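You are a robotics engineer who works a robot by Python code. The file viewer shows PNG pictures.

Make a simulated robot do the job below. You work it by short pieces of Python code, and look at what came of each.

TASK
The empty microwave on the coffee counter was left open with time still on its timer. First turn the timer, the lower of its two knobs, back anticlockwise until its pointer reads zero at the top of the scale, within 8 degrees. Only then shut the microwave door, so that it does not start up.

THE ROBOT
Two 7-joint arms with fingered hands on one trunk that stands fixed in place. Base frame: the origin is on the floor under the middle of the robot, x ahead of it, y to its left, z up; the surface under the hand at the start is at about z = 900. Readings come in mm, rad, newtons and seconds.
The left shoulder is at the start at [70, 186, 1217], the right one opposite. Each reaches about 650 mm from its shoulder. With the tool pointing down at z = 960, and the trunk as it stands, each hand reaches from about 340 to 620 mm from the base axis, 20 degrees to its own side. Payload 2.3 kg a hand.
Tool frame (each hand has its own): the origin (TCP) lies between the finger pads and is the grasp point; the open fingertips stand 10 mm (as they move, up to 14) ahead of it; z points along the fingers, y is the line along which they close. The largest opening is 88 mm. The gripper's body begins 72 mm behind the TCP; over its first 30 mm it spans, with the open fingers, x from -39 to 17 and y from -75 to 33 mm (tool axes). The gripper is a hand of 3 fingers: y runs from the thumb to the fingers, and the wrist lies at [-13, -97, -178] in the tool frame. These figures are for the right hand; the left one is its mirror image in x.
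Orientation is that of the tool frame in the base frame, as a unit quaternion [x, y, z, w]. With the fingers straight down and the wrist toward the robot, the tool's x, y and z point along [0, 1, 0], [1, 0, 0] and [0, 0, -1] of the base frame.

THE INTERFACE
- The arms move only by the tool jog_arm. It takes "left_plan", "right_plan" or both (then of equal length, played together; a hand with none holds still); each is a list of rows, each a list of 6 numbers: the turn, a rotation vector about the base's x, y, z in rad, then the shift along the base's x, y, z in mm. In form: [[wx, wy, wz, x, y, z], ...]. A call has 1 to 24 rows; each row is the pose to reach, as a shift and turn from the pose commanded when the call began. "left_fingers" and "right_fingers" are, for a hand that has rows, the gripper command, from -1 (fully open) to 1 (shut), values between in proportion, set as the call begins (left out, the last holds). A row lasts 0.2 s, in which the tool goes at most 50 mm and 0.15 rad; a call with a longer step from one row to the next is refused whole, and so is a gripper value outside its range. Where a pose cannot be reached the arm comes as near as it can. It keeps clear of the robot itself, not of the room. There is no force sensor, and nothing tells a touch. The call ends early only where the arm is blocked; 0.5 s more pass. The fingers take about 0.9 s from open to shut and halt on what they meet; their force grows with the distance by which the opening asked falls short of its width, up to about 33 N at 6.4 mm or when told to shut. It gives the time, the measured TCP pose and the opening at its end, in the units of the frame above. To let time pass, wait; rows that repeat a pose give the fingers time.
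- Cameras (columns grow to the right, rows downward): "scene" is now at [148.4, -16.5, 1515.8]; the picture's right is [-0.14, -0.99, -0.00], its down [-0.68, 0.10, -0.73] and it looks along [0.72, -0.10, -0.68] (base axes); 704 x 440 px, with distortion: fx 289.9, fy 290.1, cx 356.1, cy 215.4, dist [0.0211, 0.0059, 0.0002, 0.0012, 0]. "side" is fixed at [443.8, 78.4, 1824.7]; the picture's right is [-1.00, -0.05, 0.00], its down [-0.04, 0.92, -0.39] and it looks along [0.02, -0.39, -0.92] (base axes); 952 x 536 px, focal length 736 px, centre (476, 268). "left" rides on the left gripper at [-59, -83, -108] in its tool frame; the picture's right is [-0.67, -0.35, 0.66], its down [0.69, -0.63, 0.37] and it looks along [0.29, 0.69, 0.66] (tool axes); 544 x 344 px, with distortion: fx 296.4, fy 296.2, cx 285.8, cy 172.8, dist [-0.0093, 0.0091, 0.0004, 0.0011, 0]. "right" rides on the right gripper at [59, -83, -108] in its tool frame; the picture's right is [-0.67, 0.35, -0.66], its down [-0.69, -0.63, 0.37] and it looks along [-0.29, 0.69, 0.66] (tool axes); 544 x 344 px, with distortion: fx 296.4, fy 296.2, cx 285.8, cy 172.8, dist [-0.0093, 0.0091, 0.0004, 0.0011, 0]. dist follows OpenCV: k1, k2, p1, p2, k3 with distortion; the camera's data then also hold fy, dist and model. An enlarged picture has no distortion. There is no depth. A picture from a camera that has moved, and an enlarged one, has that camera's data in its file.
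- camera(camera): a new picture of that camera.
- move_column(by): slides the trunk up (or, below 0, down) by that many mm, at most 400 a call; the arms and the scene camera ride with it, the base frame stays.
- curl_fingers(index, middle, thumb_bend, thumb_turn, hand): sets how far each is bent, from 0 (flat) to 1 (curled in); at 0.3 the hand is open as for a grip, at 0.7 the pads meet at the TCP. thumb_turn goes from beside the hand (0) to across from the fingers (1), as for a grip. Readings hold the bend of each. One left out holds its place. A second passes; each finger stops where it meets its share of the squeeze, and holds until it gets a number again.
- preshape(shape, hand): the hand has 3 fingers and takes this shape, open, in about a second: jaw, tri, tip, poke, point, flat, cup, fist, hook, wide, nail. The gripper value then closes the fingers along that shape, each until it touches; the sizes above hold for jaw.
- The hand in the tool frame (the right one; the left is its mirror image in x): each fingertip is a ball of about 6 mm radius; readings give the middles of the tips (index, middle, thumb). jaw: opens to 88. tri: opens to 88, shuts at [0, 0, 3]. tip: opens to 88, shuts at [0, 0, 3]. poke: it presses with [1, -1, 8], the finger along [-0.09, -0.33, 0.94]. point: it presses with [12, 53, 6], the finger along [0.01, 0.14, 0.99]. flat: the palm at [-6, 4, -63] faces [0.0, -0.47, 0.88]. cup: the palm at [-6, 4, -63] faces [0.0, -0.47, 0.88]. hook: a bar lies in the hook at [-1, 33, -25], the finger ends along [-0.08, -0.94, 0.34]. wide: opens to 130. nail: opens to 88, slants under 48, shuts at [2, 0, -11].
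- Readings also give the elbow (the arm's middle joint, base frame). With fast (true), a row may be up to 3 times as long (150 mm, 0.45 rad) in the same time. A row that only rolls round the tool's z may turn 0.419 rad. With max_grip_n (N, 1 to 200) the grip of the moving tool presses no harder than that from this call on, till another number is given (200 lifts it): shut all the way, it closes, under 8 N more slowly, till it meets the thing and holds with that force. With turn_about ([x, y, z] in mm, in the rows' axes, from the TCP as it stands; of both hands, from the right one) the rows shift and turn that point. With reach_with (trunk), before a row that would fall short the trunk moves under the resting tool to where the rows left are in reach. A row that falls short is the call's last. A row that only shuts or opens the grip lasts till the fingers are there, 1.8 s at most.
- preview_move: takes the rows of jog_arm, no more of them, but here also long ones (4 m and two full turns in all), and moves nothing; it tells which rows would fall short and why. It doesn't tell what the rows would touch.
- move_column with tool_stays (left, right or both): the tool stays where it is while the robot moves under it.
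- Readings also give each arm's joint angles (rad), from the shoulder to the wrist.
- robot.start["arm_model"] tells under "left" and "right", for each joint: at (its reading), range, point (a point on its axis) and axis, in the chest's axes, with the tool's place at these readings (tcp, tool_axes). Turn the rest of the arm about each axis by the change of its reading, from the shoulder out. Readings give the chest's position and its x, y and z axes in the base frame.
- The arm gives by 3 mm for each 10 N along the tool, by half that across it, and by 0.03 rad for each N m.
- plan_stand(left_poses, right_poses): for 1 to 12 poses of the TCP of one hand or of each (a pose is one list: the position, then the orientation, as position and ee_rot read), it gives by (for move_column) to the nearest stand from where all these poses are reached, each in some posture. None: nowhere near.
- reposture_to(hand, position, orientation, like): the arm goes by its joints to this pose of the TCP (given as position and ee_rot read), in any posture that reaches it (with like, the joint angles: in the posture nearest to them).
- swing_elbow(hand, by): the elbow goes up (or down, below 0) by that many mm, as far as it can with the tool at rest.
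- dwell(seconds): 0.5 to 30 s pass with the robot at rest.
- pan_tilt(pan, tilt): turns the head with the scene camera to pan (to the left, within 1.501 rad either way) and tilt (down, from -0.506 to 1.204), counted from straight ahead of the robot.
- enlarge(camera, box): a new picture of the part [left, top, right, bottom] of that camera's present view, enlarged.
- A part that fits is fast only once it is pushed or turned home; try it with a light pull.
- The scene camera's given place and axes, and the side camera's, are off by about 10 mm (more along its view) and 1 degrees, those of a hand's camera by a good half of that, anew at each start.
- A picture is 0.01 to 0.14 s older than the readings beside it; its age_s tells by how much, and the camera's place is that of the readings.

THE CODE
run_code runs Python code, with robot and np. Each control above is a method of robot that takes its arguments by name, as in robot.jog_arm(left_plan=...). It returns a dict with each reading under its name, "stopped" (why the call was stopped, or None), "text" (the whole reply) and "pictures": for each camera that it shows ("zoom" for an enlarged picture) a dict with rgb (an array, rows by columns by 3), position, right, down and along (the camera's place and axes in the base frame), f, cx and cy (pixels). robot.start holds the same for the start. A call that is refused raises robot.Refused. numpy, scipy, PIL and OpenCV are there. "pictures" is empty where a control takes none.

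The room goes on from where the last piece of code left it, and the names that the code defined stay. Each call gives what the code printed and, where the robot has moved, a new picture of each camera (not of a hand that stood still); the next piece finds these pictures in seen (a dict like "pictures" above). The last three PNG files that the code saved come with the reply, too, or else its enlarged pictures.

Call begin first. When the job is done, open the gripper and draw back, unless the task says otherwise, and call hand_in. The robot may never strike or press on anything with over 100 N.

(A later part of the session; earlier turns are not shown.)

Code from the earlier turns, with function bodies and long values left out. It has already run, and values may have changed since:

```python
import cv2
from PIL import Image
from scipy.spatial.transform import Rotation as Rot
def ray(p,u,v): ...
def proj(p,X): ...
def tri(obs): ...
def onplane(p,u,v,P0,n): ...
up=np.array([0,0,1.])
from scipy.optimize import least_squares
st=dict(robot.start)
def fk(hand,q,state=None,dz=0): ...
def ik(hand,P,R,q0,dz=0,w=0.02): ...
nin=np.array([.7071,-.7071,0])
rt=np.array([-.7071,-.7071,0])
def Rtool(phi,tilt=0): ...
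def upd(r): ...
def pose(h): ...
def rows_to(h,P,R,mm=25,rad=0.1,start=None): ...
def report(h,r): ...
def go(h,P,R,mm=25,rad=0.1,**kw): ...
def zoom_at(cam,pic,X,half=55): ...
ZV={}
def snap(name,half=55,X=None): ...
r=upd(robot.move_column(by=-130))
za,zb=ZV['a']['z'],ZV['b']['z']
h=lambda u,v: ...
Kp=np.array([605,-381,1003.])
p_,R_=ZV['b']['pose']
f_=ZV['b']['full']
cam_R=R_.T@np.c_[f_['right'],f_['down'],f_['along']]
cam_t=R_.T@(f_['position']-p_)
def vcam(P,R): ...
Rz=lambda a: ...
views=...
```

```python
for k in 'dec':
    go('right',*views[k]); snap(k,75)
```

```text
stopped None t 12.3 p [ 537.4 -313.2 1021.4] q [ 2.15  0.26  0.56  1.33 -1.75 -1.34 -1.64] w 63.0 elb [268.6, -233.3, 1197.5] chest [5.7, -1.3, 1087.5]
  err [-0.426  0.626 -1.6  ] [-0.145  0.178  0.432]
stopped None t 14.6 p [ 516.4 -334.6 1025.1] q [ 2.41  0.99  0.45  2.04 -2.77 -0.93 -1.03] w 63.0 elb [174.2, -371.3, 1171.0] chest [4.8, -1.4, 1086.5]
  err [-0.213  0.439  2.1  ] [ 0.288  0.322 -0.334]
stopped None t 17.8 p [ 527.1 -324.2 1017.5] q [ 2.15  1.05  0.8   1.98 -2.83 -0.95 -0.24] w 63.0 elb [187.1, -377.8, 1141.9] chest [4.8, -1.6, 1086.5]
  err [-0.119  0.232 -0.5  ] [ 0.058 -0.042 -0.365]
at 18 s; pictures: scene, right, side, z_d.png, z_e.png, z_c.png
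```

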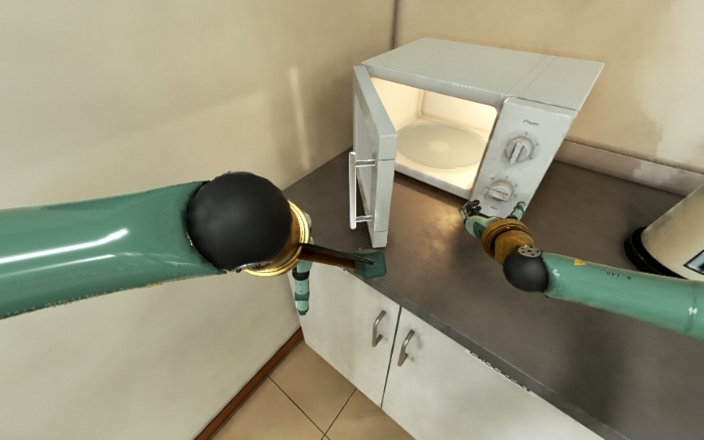

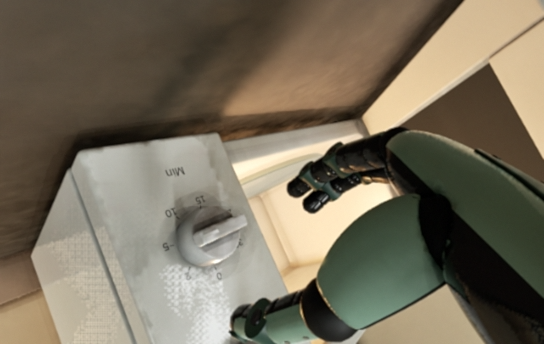

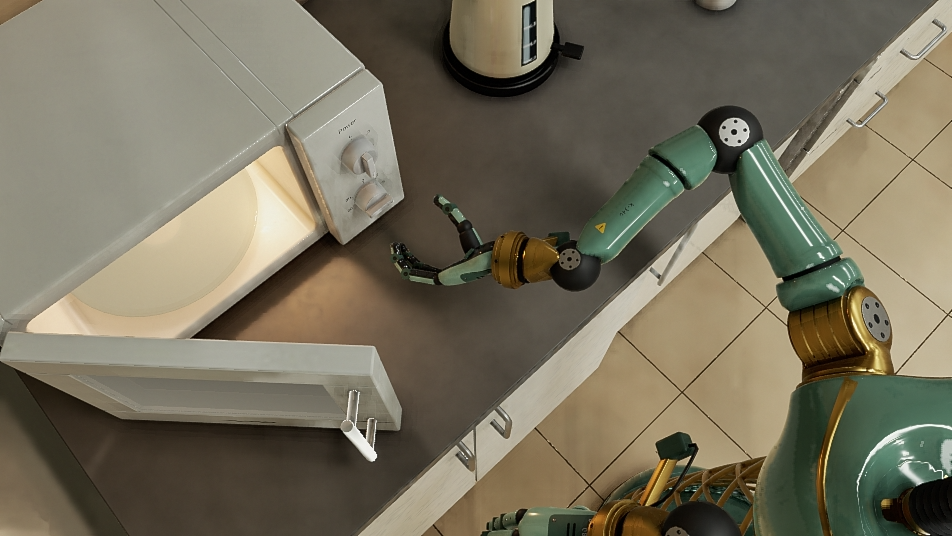

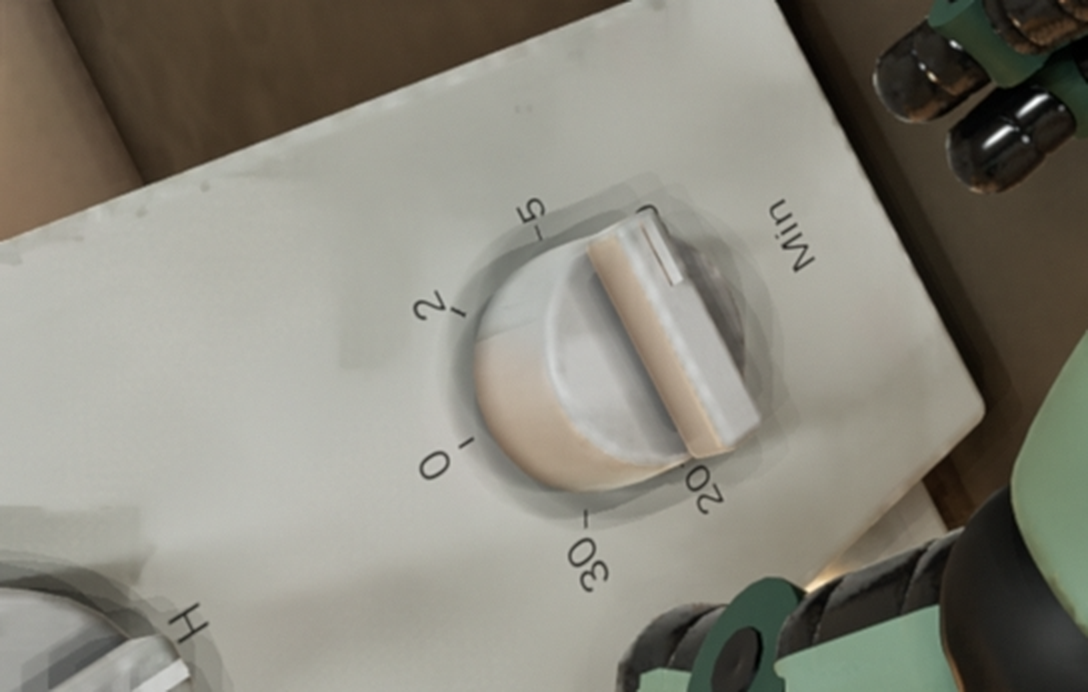

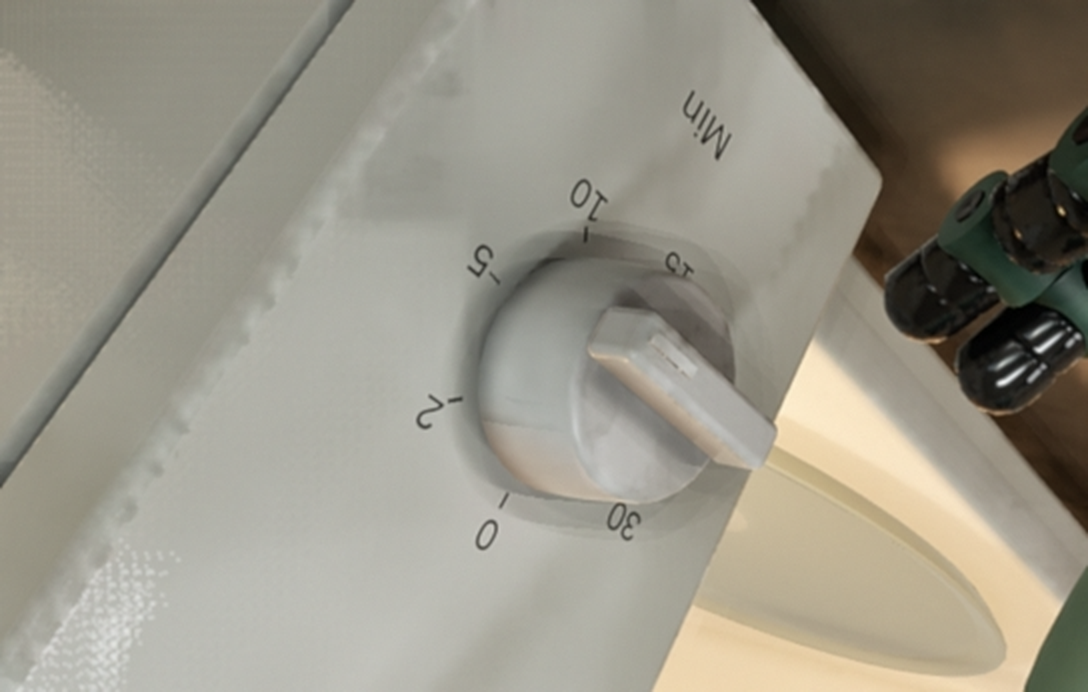

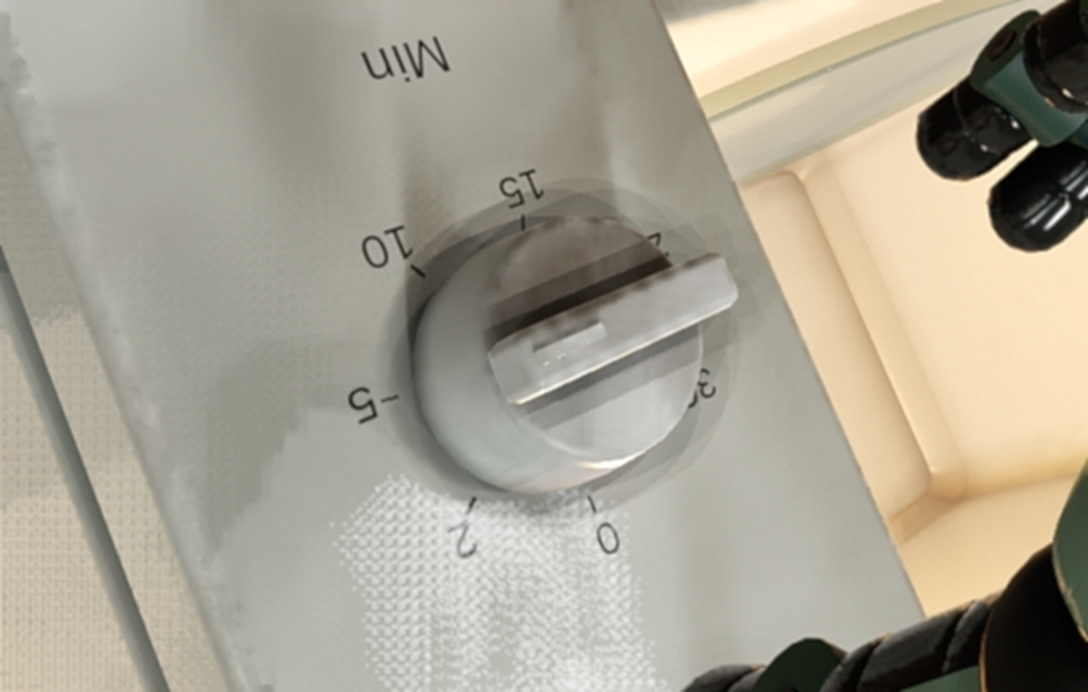

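```python
OBS=dict(
a=dict(t0=(571,652),t2=(457,528),t5=(455,388),t30=(724,649),pt=(634,297),pi=(711,345),BL=(981,278)),
b=dict(t2=(418,648),t5=(426,474),t10=(547,374),pt=(583,468),pi=(669,493),BL=(985,152)),
d=dict(t0=(466,443),t2=(458,312),t5=(539,233),t30=(586,519),pt=(647,223),pi=(679,282),BL=(985,410)),
e=dict(t0=(504,501),t2=(455,400),t5=(495,278),t10=(586,234),pt=(654,339),pi=(694,371),BL=(882,181)),
c=dict(t0=(592,504),t2=(472,505),t5=(390,399),t10=(419,270),t15=(523,222),pt=(536,356),pi=(604,331)))
def corr(pic,x,dv=None):
    M=np.c_[pic['right'],pic['down'],pic['along']]
    M=Rot.from_matrix(M).as_matrix()
    c=dict(pic);pos=pic['position']+M@x[:3];M2=M@Rot.from_rotvec(x[3:6]).as_matrix()
    if dv is not None:
        pos=pos+dv[:3];M2=Rot.from_rotvec(dv[3:]).as_matrix()@M2
    c.update(position=pos,right=M2[:,0],down=M2[:,1],along=M2[:,2]);return c
TK=dict(t0=0,t2=1,t5=2,t10=3,t15=4,t20=5,t30=6)
def model(g):
    C=g[:3];yaw=g[3];n=np.array([np.cos(yaw),np.sin(yaw),0]);r_=np.cross(n,up)
    d=lambda a:np.cos(a)*up+np.sin(a)*r_
    P={k:C+g[4]*d(i*g[5]) for k,i in TK.items()}
    P['pt']=C-g[6]*n+g[7]*d(g[9]);P['pi']=C-g[6]*n+g[8]*d(g[9]);P['BL']=C-g[10]*r_-g[11]*up+g[12]*n
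    return P,n,r_
ks=list(OBS)
def res(x):
    he=x[:6];g=x[6:19];P,_,_=model(g);out=[]
    for i,k in enumerate(ks):
        dv=x[19+6*i:25+6*i];c=corr(ZV[k]['z'],he,dv)
        for nm,uv in OBS[k].items(): out+=list((proj(c,P[nm])-np.array(h(*uv)))/(0.7 if nm!='BL' else 2))
        out+=list(dv[:3]/0.7)+list(dv[3:]/0.002)
    out+=list(he[:3]/4)+list(he[3:]/0.008)+[g[12]/1.5]
    return np.array(out)
x0=np.r_[np.zeros(6),605,-381,1003,-np.pi/4,27,np.radians(50),35,20,9,np.pi/2,55,78,0,np.zeros(30)]
s=least_squares(res,x0,x_scale='jac');x=s.x
cov=np.linalg.inv(s.jac.T@s.jac);sd_=np.sqrt(np.diag(cov))
HE=x[:6];G=x[6:19];print('he',HE,sd_[:6]);print('g',G,sd_[6:19]);print(np.degrees(G[[3,5,9]]),'cost',s.cost,len(s.fun));print(x[19:].reshape(-1,6))
for k in ks:
    p_,R_=ZV[k]['pose'];print(k,R_.T@(ZV[k]['full']['position']-p_))
```

```text
he [ 0.752 -8.951 -0.089  0.     0.003  0.009] [1.65  1.216 2.075 0.004 0.005 0.003]
g [ 600.244 -378.621  996.959   -0.784   23.754    0.872   33.771   17.731
    7.145    1.579   52.404   80.42     0.515] [1.582 1.458 0.855 0.008 0.211 0.002 0.361 0.333 0.279 0.009 1.    1.281
 1.042]
[-44.916  49.946  90.487] cost 18.945924025151943 105
[[-0.28  -0.089 -0.264  0.001  0.001 -0.001]
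 [ 0.318  0.623 -0.469  0.002  0.     0.001]
 [-0.082  0.025  0.463 -0.001 -0.     0.001]
 [ 0.086 -0.34  -0.101 -0.     0.    -0.   ]
 [-0.043 -0.219  0.371 -0.    -0.    -0.001]]
a [  59.61   -84.604 -108.684]
b [  58.688  -85.107 -107.907]
d [  58.501  -84.257 -107.654]
e [  58.508  -83.725 -108.205]
c [  59.077  -83.129 -107.116]
at 18 s; pictures: none, as the robot has not moved
```

```python
C0=G[:3].copy();_,nin,rt=model(G)
def dirv(a):a=np.radians(a);return np.cos(a)*up+np.sin(a)*rt
def overlay(name,fn,tips=True,dv=None):
    c=corr(ZV[name]['z'],HE,dv);im=cv2.resize(c['rgb'],None,fx=2,fy=2,interpolation=cv2.INTER_CUBIC).copy()
    P2=lambda X:tuple(np.round(proj(c,X)*2+.5).astype(int))
    for hh,rr,col in((0,20,(255,0,0)),(22,19,(0,160,0))):
        for a in range(0,360,8): cv2.circle(im,P2(C0-hh*nin+rr*dirv(a)),1,col,-1)
    if tips:
        p_,R_=ZV[name]['pose']
        for t in st['right_fingertips']:
            X=p_+R_@t;d=(X-c['position'])@c['along'];cv2.circle(im,P2(X),int(2*c['f']*6/d),(255,255,0),1)
    Image.fromarray(im).save(fn)
print(st['right_fingertips'])
for k in 'dec': overlay(k,f'o_{k}.png',dv=x[19+6*ks.index(k):25+6*ks.index(k)])
```

```text
[[4.8, 38.5, 3.3], [-9.0, 37.3, 3.5], [-0.4, -39.1, 2.0]]
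at 18 s; pictures: o_d.png, o_e.png, o_c.png
```

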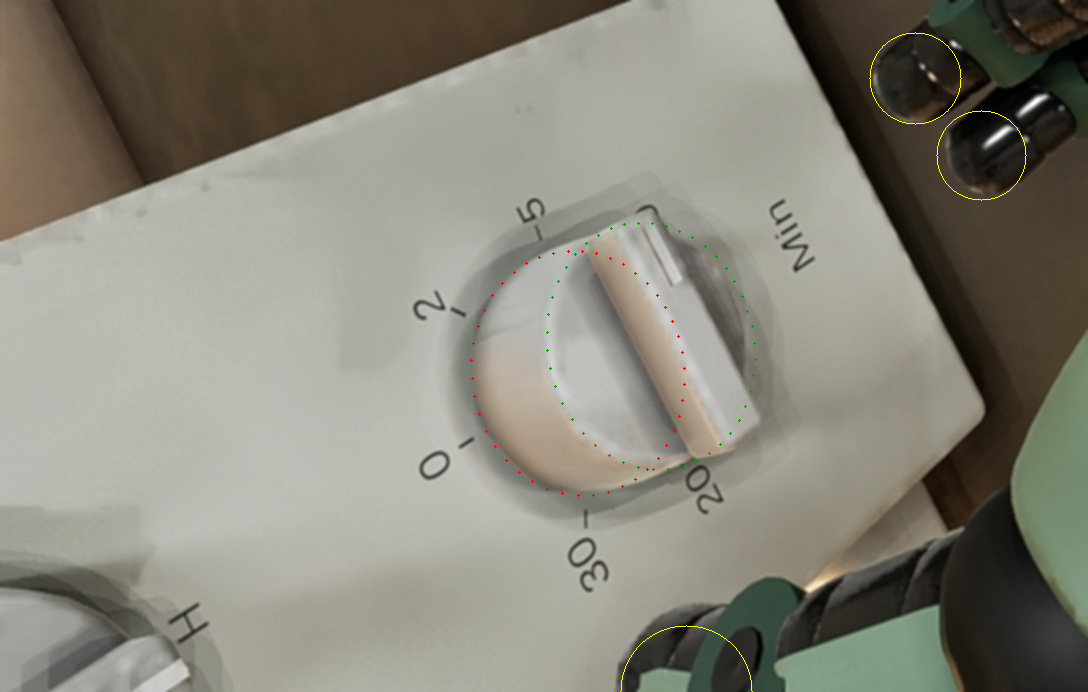

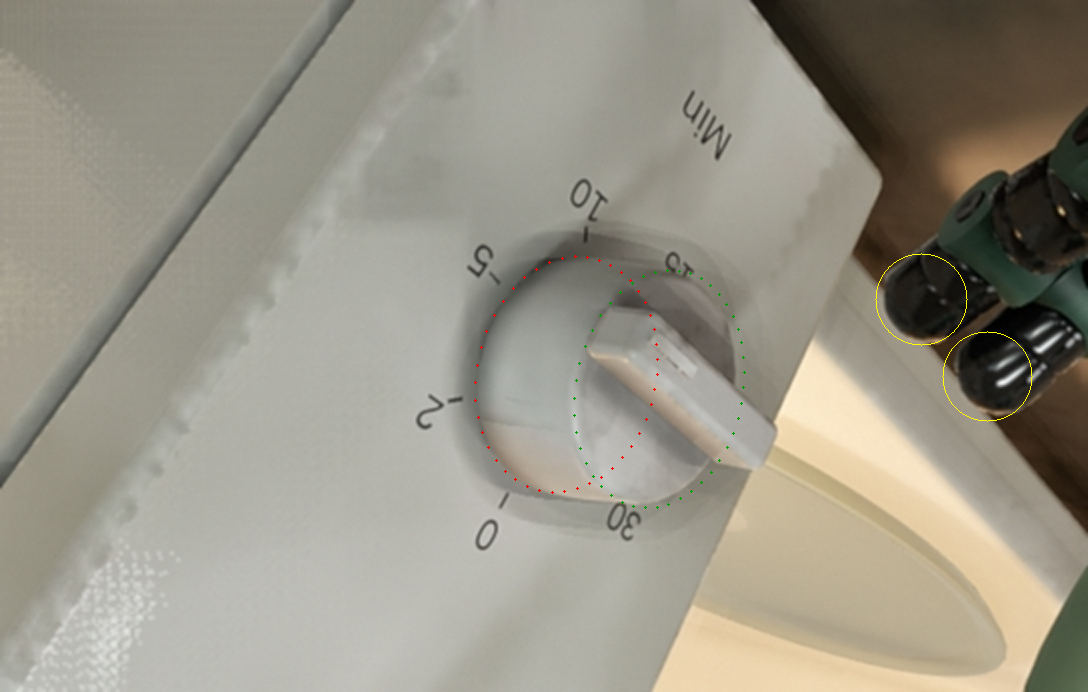

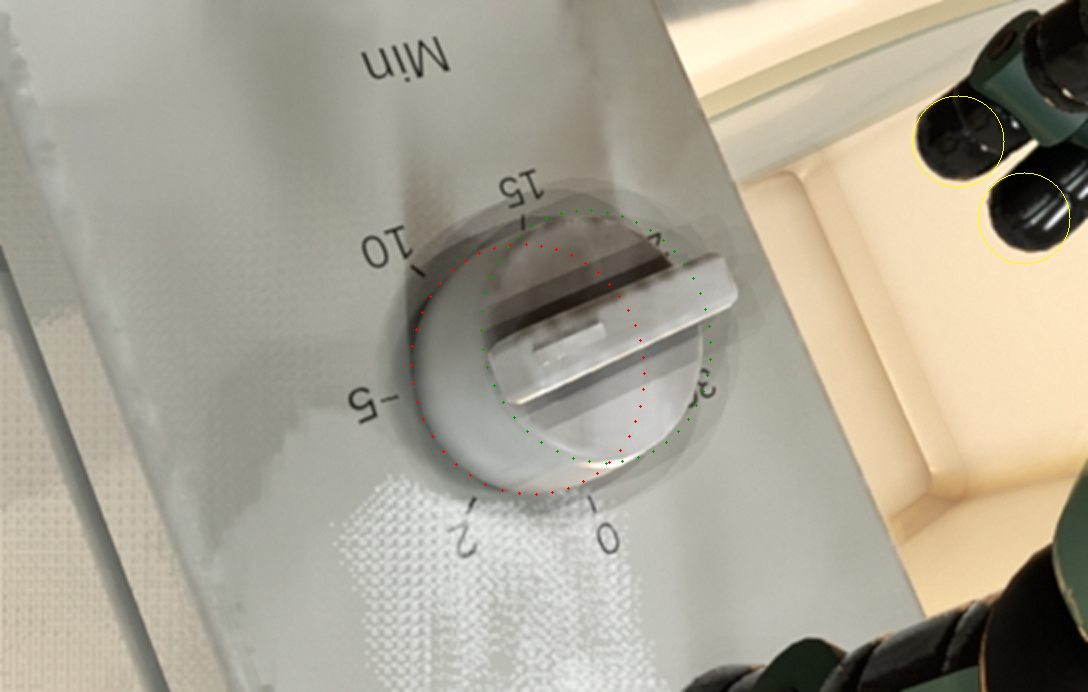

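```python
GX=np.array([-1.3,0,0])
def Ptool(phi,hgt): return C0-hgt*nin-Rtool(phi)@GX
go('right',Ptool(58,55),Rtool(58),mm=12)
snap('f',85,C0-15*nin);overlay('f','o_f.png')
p0,R0=pose('right')
rows=[]
for ph,hg in [(58,35),(58,15)]+[(58-7.5*i,15) for i in range(1,14)]:
    rows.append(list(np.r_[Rot.from_matrix(Rtool(ph)@R0.T).as_rotvec(),Ptool(ph,hg)-p0]))
print(robot.preview_move(right_plan=rows)['text'])
q=np.array(st['right_joint angles'])
for ph in (58,40,20,0,-20,-32,-38):
    q,e=ik('right',Ptool(ph,15),Rtool(ph),q);pts=fk('right',q)[2];print(ph,q.round(2),round(e,2),pts[3].round(),pts[5].round())
```

```text
stopped None t 18.9 p [ 561.1 -340.7  993.1] q [ 1.91  1.02  0.98  1.74 -2.87 -0.82 -0.32] w 63.0 elb [204.1, -369.0, 1120.2] chest [5.1, -1.7, 1088.9]
  err [ 0.29  -0.425 -2.757] [ 0.172 -0.08  -0.051]
every row is in reach
right fingertips at the last pose, as now bent (base frame): [[571.0, -391.0, 974.0], [579.0, -383.0, 965.0], [608.0, -352.0, 1030.0]]
58 [ 1.87  0.95  0.97  1.47 -2.81 -0.61 -0.36] 0.0 [ 217. -360. 1120.] [ 410. -296. 1058.]
40 [ 1.99  0.81  0.82  1.39 -2.43 -0.68 -0.78] 0.0 [ 232. -339. 1144.] [ 426. -280. 1078.]
20 [ 2.    0.66  0.78  1.25 -2.13 -0.83 -1.21] 0.0 [ 251. -312. 1153.] [ 448. -258. 1092.]
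0 [ 1.94  0.5   0.77  1.05 -1.96 -1.01 -1.58] 0.0 [ 271. -280. 1149.] [ 472. -234. 1094.]
-20 [ 1.83  0.33  0.75  0.78 -1.88 -1.17 -1.92] 0.0 [ 289. -243. 1129.] [ 495. -211. 1084.]
-32 [ 1.73  0.21  0.73  0.54 -1.86 -1.24 -2.15] 0.0 [ 298. -217. 1107.] [ 507. -199. 1073.]
-38 [ 1.63  0.12  0.73  0.31 -1.85 -1.26 -2.32] 0.0 [ 300. -197. 1086.] [ 512. -194. 1066.]
at 19 s; pictures: scene, right, side, z_f.png, o_f.png
```

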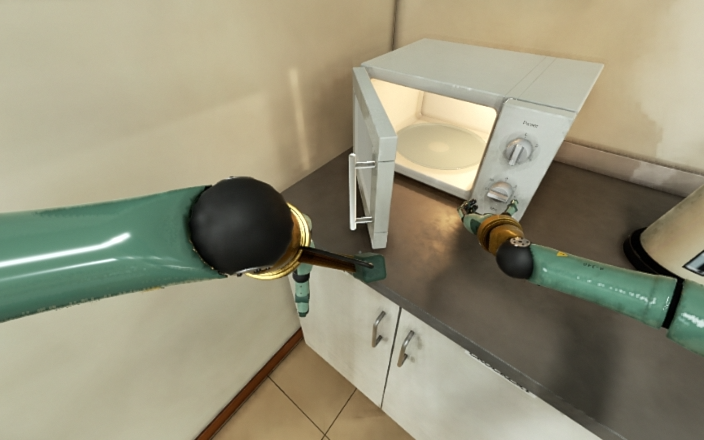

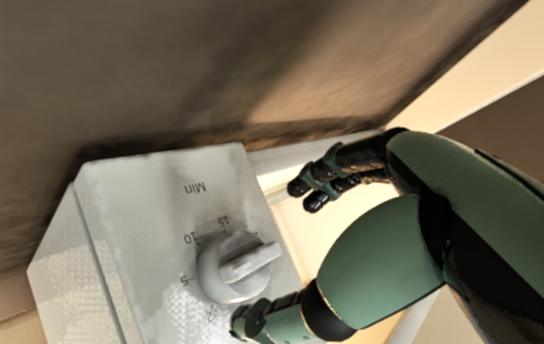

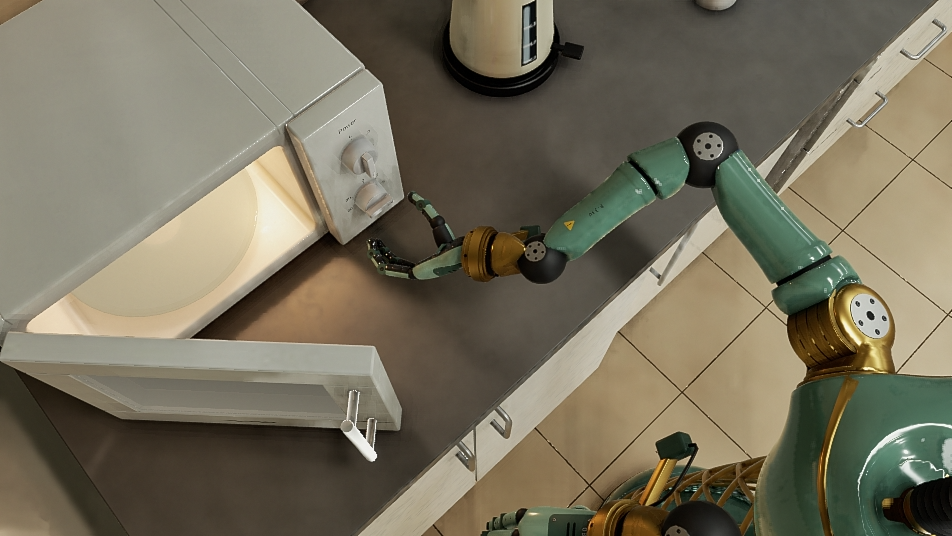

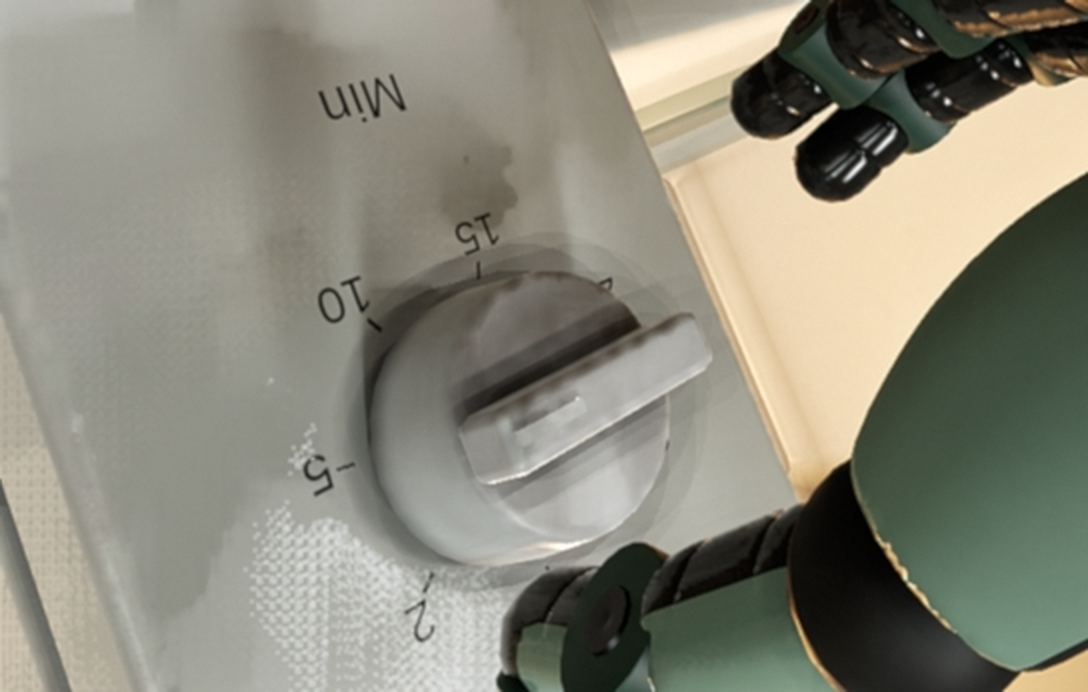

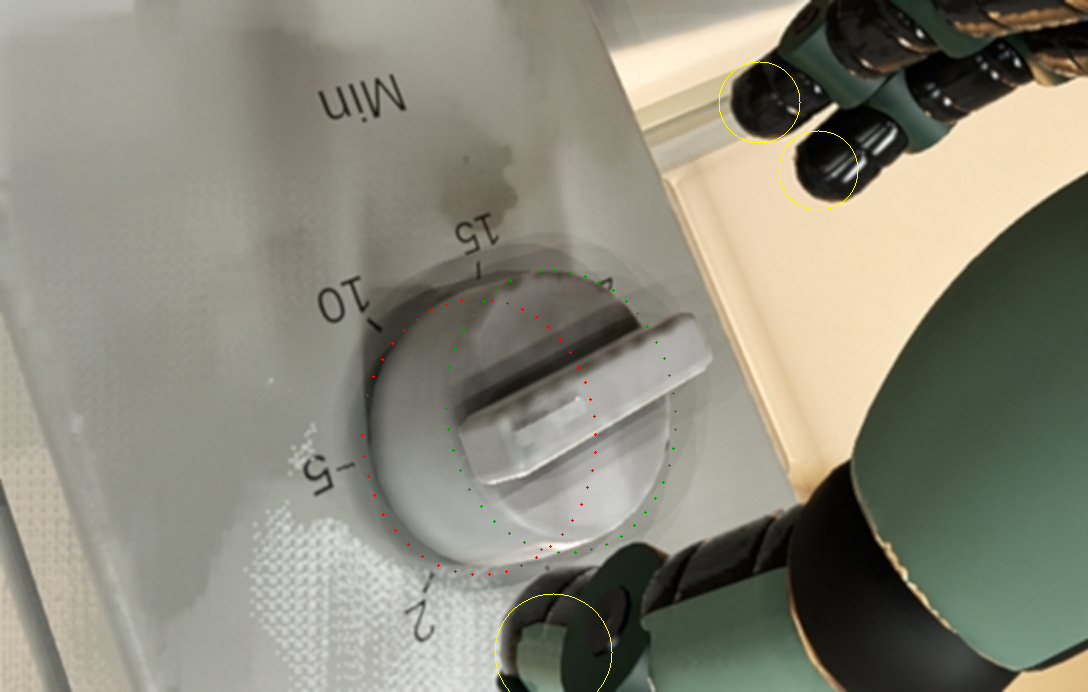

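```python
go('right',Ptool(58,30),Rtool(58),mm=7)
go('right',Ptool(58,15.5),Rtool(58),mm=4)
def knob_in_tool():
    p,R=pose('right');return R.T@(C0-p)
print(knob_in_tool())
snap('g',95,C0-15*nin);overlay('g','o_g.png')
z=robot.enlarge(camera='side',box=[310,150,470,270]);Image.fromarray(z['pictures']['zoom']['rgb']).save('s.png')
```

```text
stopped None t 20.2 p [ 580.1 -356.9 1000. ] q [ 1.91  0.98  0.97  1.6  -2.83 -0.71 -0.35] w 63.0 elb [207.7, -366.8, 1122.5] chest [5.1, -1.6, 1088.8]
  err [1.586 1.026 4.143] [-0.166 -0.025 -0.026]
stopped None t 21.4 p [ 586.5 -369.2  993.8] q [ 1.89  0.97  0.96  1.51 -2.83 -0.63 -0.35] w 63.0 elb [208.5, -364.2, 1120.2] chest [5.2, -1.6, 1088.7]
  err [-2.282 -1.036 -2.057] [-0.277 -0.002  0.524]
[-4.162  0.787 16.422]
at 21 s; pictures: scene, right, side, z_g.png, o_g.png, s.png
```

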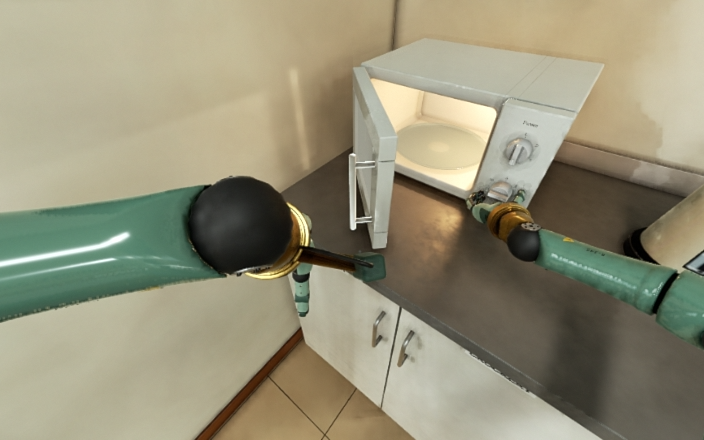

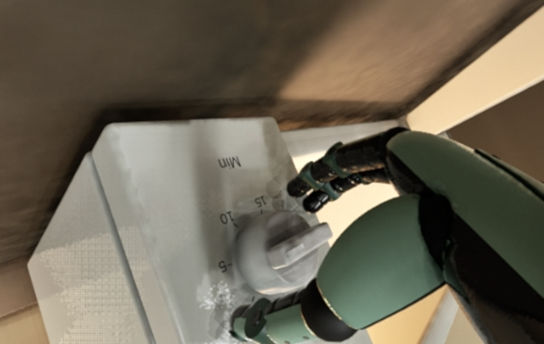

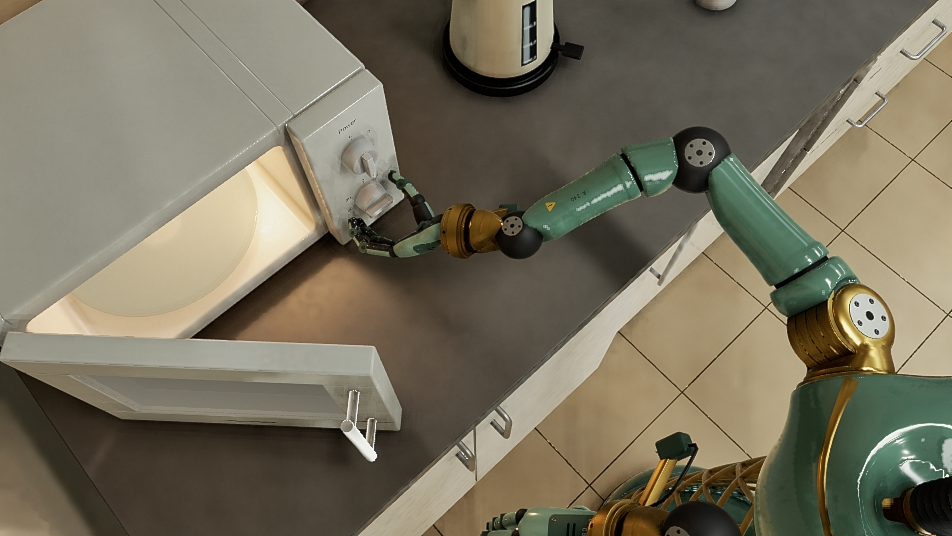

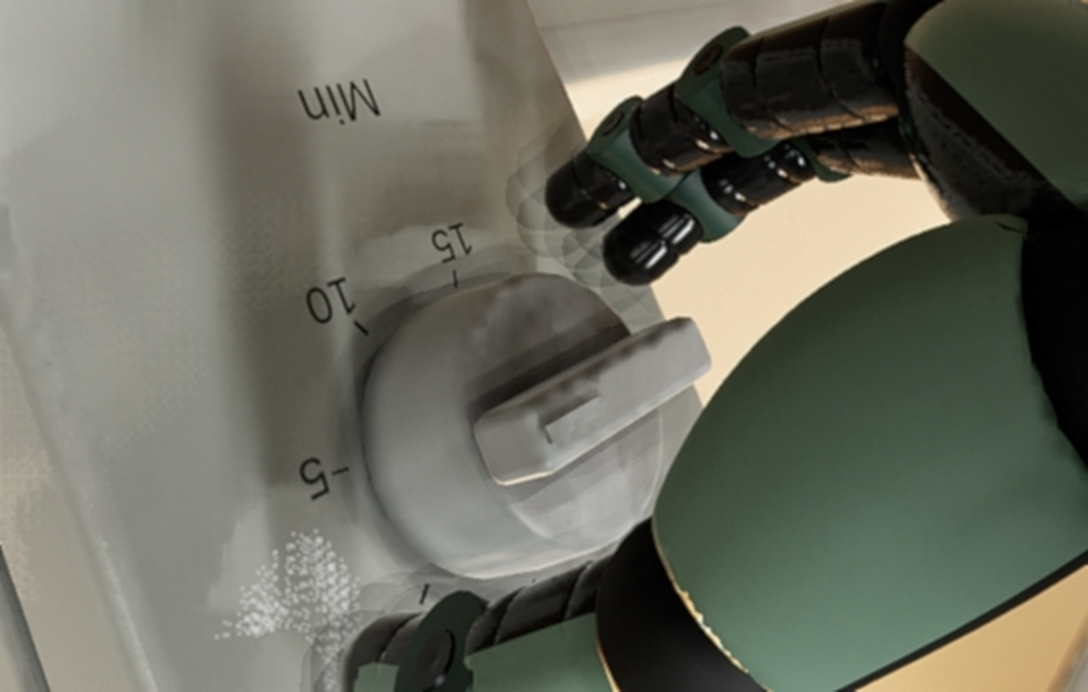

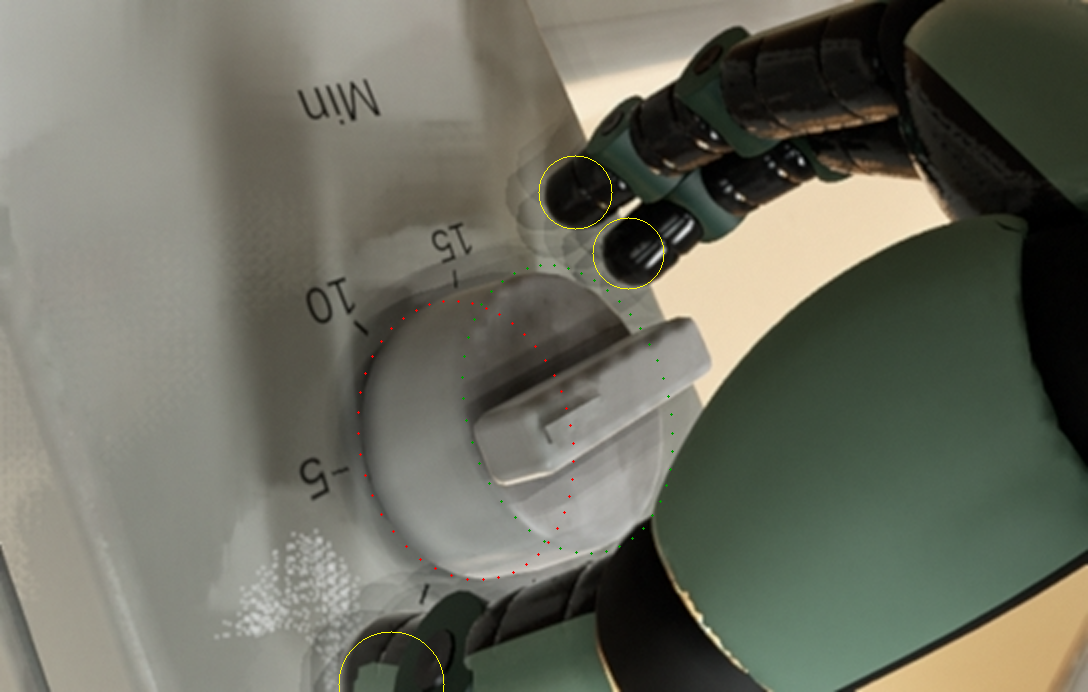

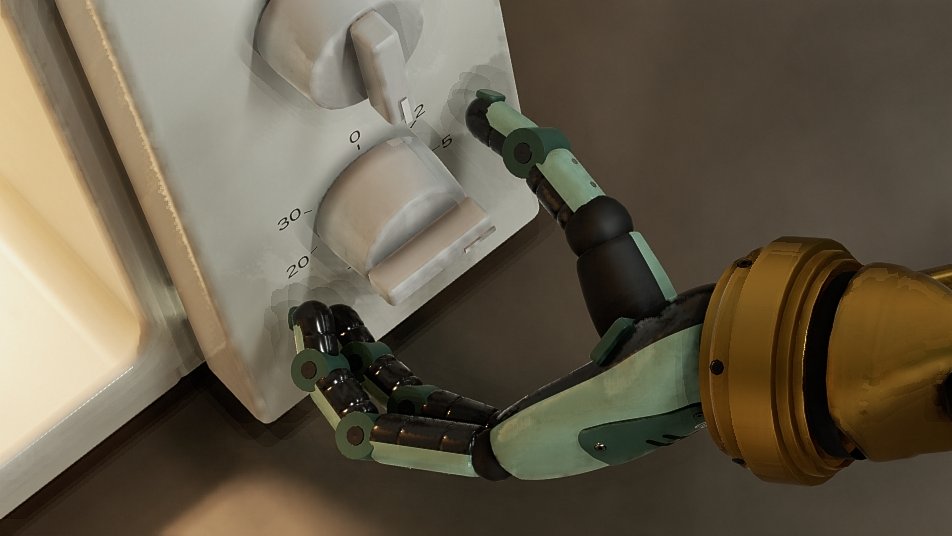

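```python
cam_t=np.array([59,-83,-108.])
def knob_by_cam(name):
    f=ZV[name]['full'];p,R=ZV[name]['pose']
    return cam_t+R.T@(C0-f['position'])
print(knob_by_cam('g'),knob_in_tool(),st['right_position'])
kt=(knob_by_cam('g')+knob_in_tool())/2
p,R=pose('right');d=R@(kt-np.array([-1.3,0,15.5]));print(d)
r=upd(robot.jog_arm(right_plan=[[0,0,0,*d]]*2));report('right',r)
snap('h',95,C0-15*nin);print(knob_by_cam('h'),knob_in_tool())
```

```text
[-2.983  1.298 14.81 ] [-4.162  0.787 16.422] [586.5, -369.2, 993.8]
[1.544 1.418 1.368]
stopped None t 22.0 p [ 590.2 -368.   996.1] q [ 1.89  0.96  0.96  1.5  -2.82 -0.62 -0.36] w 63.0 elb [213.8, -363.1, 1120.9] chest [5.2, -1.5, 1088.8]
[ 0.521 -0.331 14.061] [-0.385 -0.907 14.61 ]
at 22 s; pictures: scene, side, z_h.png
```

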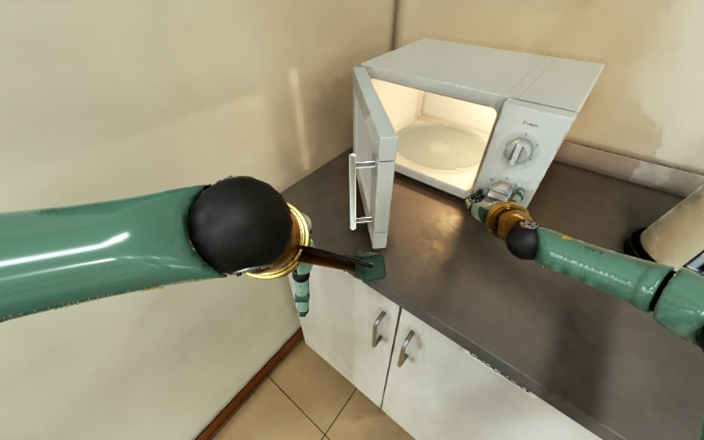

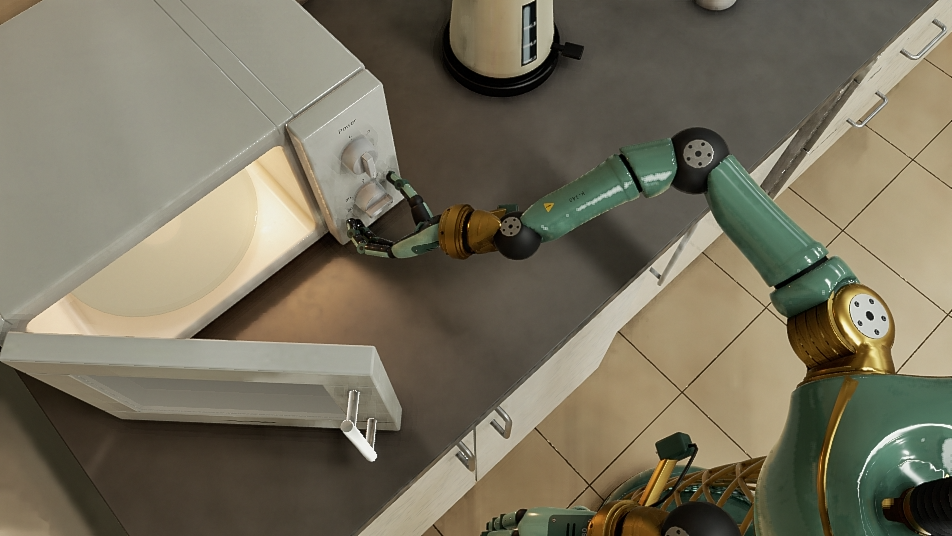

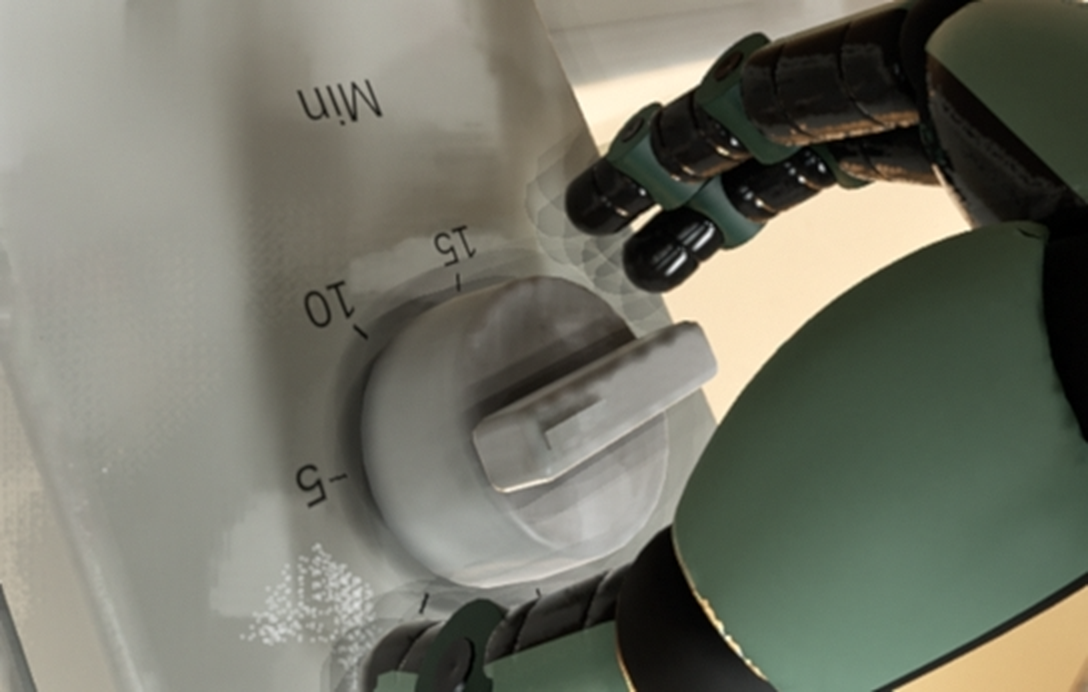

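```python
r=upd(robot.jog_arm(right_plan=[[0]*6]*4,right_fingers=1,max_grip_n=18));report('right',r)
print(st['right_fingertips'],st['right_bend'])
snap('i',95,C0-15*nin);print(knob_by_cam('i'),knob_in_tool())
z=robot.enlarge(camera='side',box=[310,150,470,270]);Image.fromarray(z['pictures']['zoom']['rgb']).save('s.png')
```

```text
stopped None t 24.3 p [ 590.  -368.4  996.2] q [ 1.89  0.96  0.96  1.5  -2.82 -0.62 -0.36] w 30.8 elb [216.3, -363.1, 1119.7] chest [5.3, -1.6, 1088.7]
[[4.5, 20.2, 3.7], [-10.1, 20.3, 3.1], [-0.2, -24.1, 2.3]] [0.57, 0.58, 0.55, 1.0]
[ 0.37  -0.092 14.064] [-0.527 -0.494 14.473]
at 24 s; pictures: scene, right, side, z_i.png, s.png
```

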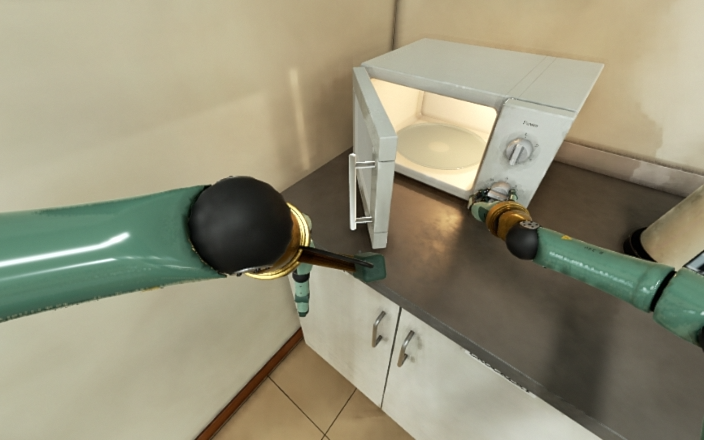

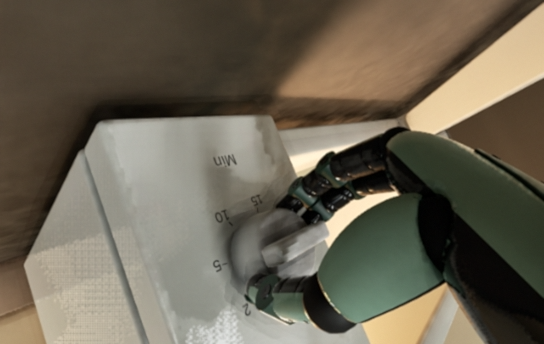

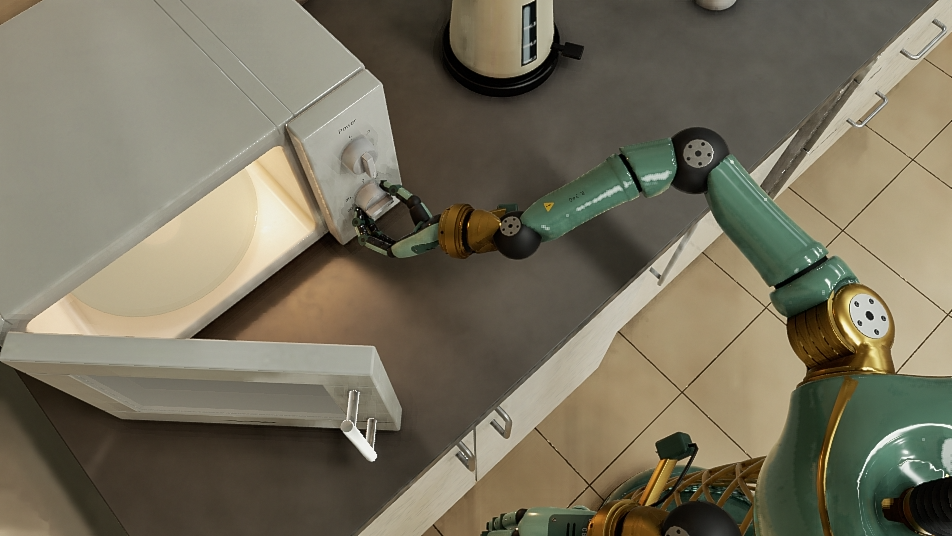

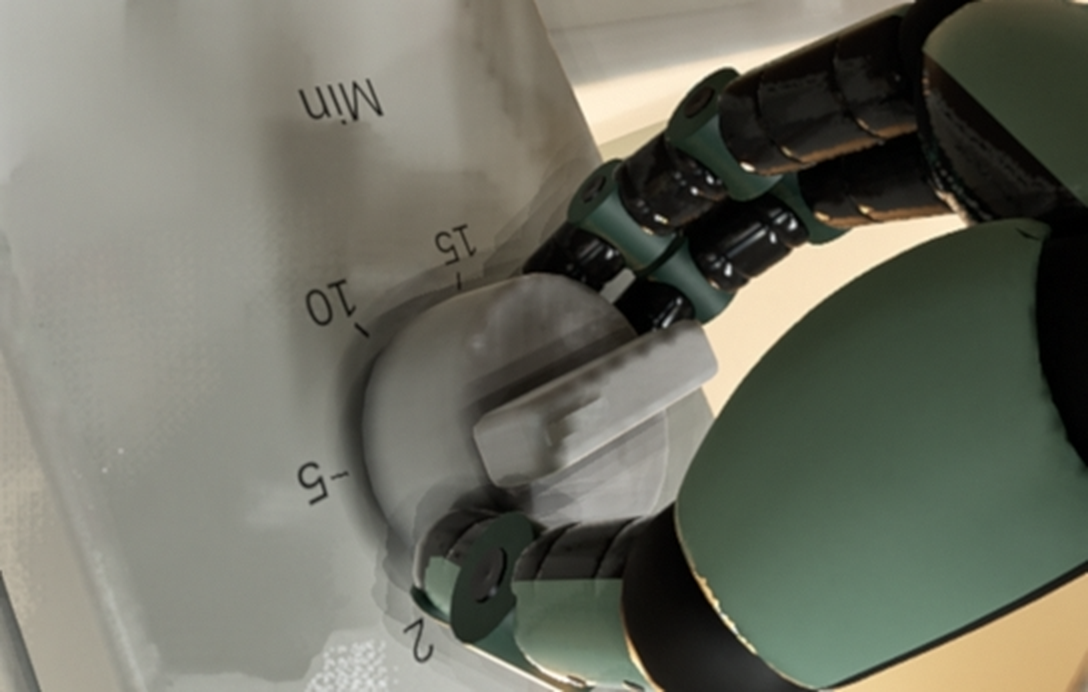

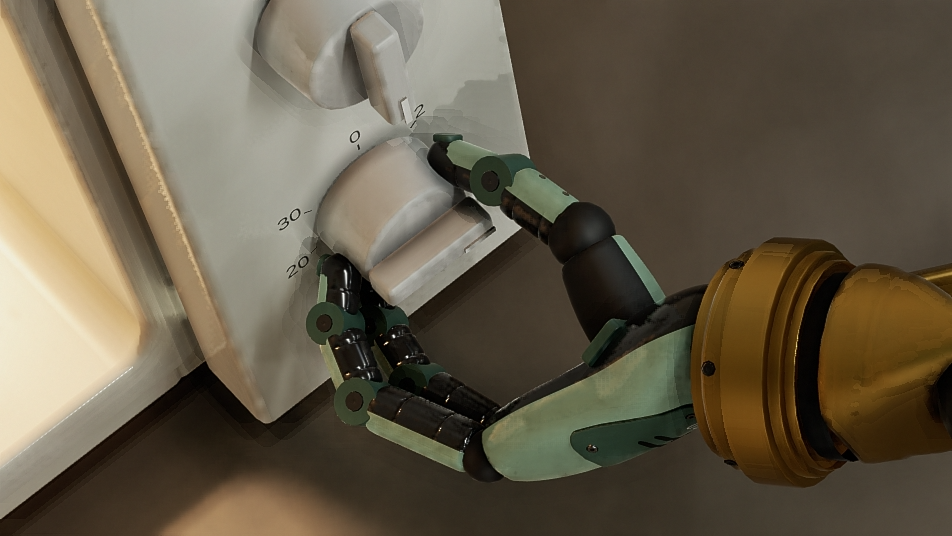

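```python
def turn(deg,step=4):
    p,R=pose('right');n=int(np.ceil(abs(deg)/step))
    rows=[[*(nin*np.radians(deg)*i/n),0,0,0] for i in range(1,n+1)]
    r=upd(robot.jog_arm(right_plan=rows,turn_about=list(R@np.array([-0.7,-0.7,0]))));report('right',r)
    p,R=pose('right');print('phi',np.degrees(np.arctan2(-R[:,1]@rt,-R[:,1]@up)),'tips',st['right_fingertips'],'knob',knob_in_tool())
turn(-42)
snap('j',95,C0-15*nin)
z=robot.enlarge(camera='side',box=[310,150,470,270]);Image.fromarray(z['pictures']['zoom']['rgb']).save('s.png')
```

```text
stopped None t 27.0 p [ 590.  -368.5  996.5] q [ 2.08  0.58  0.62  1.27 -2.03 -0.8  -1.21] w 28.6 elb [251.7, -299.9, 1169.5] chest [6.2, -2.9, 1088.7]
phi 16.09557552763381 tips [[5.0, 21.5, 3.5], [-9.5, 19.7, 2.9], [1.0, -23.0, 2.2]] knob [-0.128 -0.478 14.399]
at 27 s; pictures: scene, right, side, z_j.png, s.png
```

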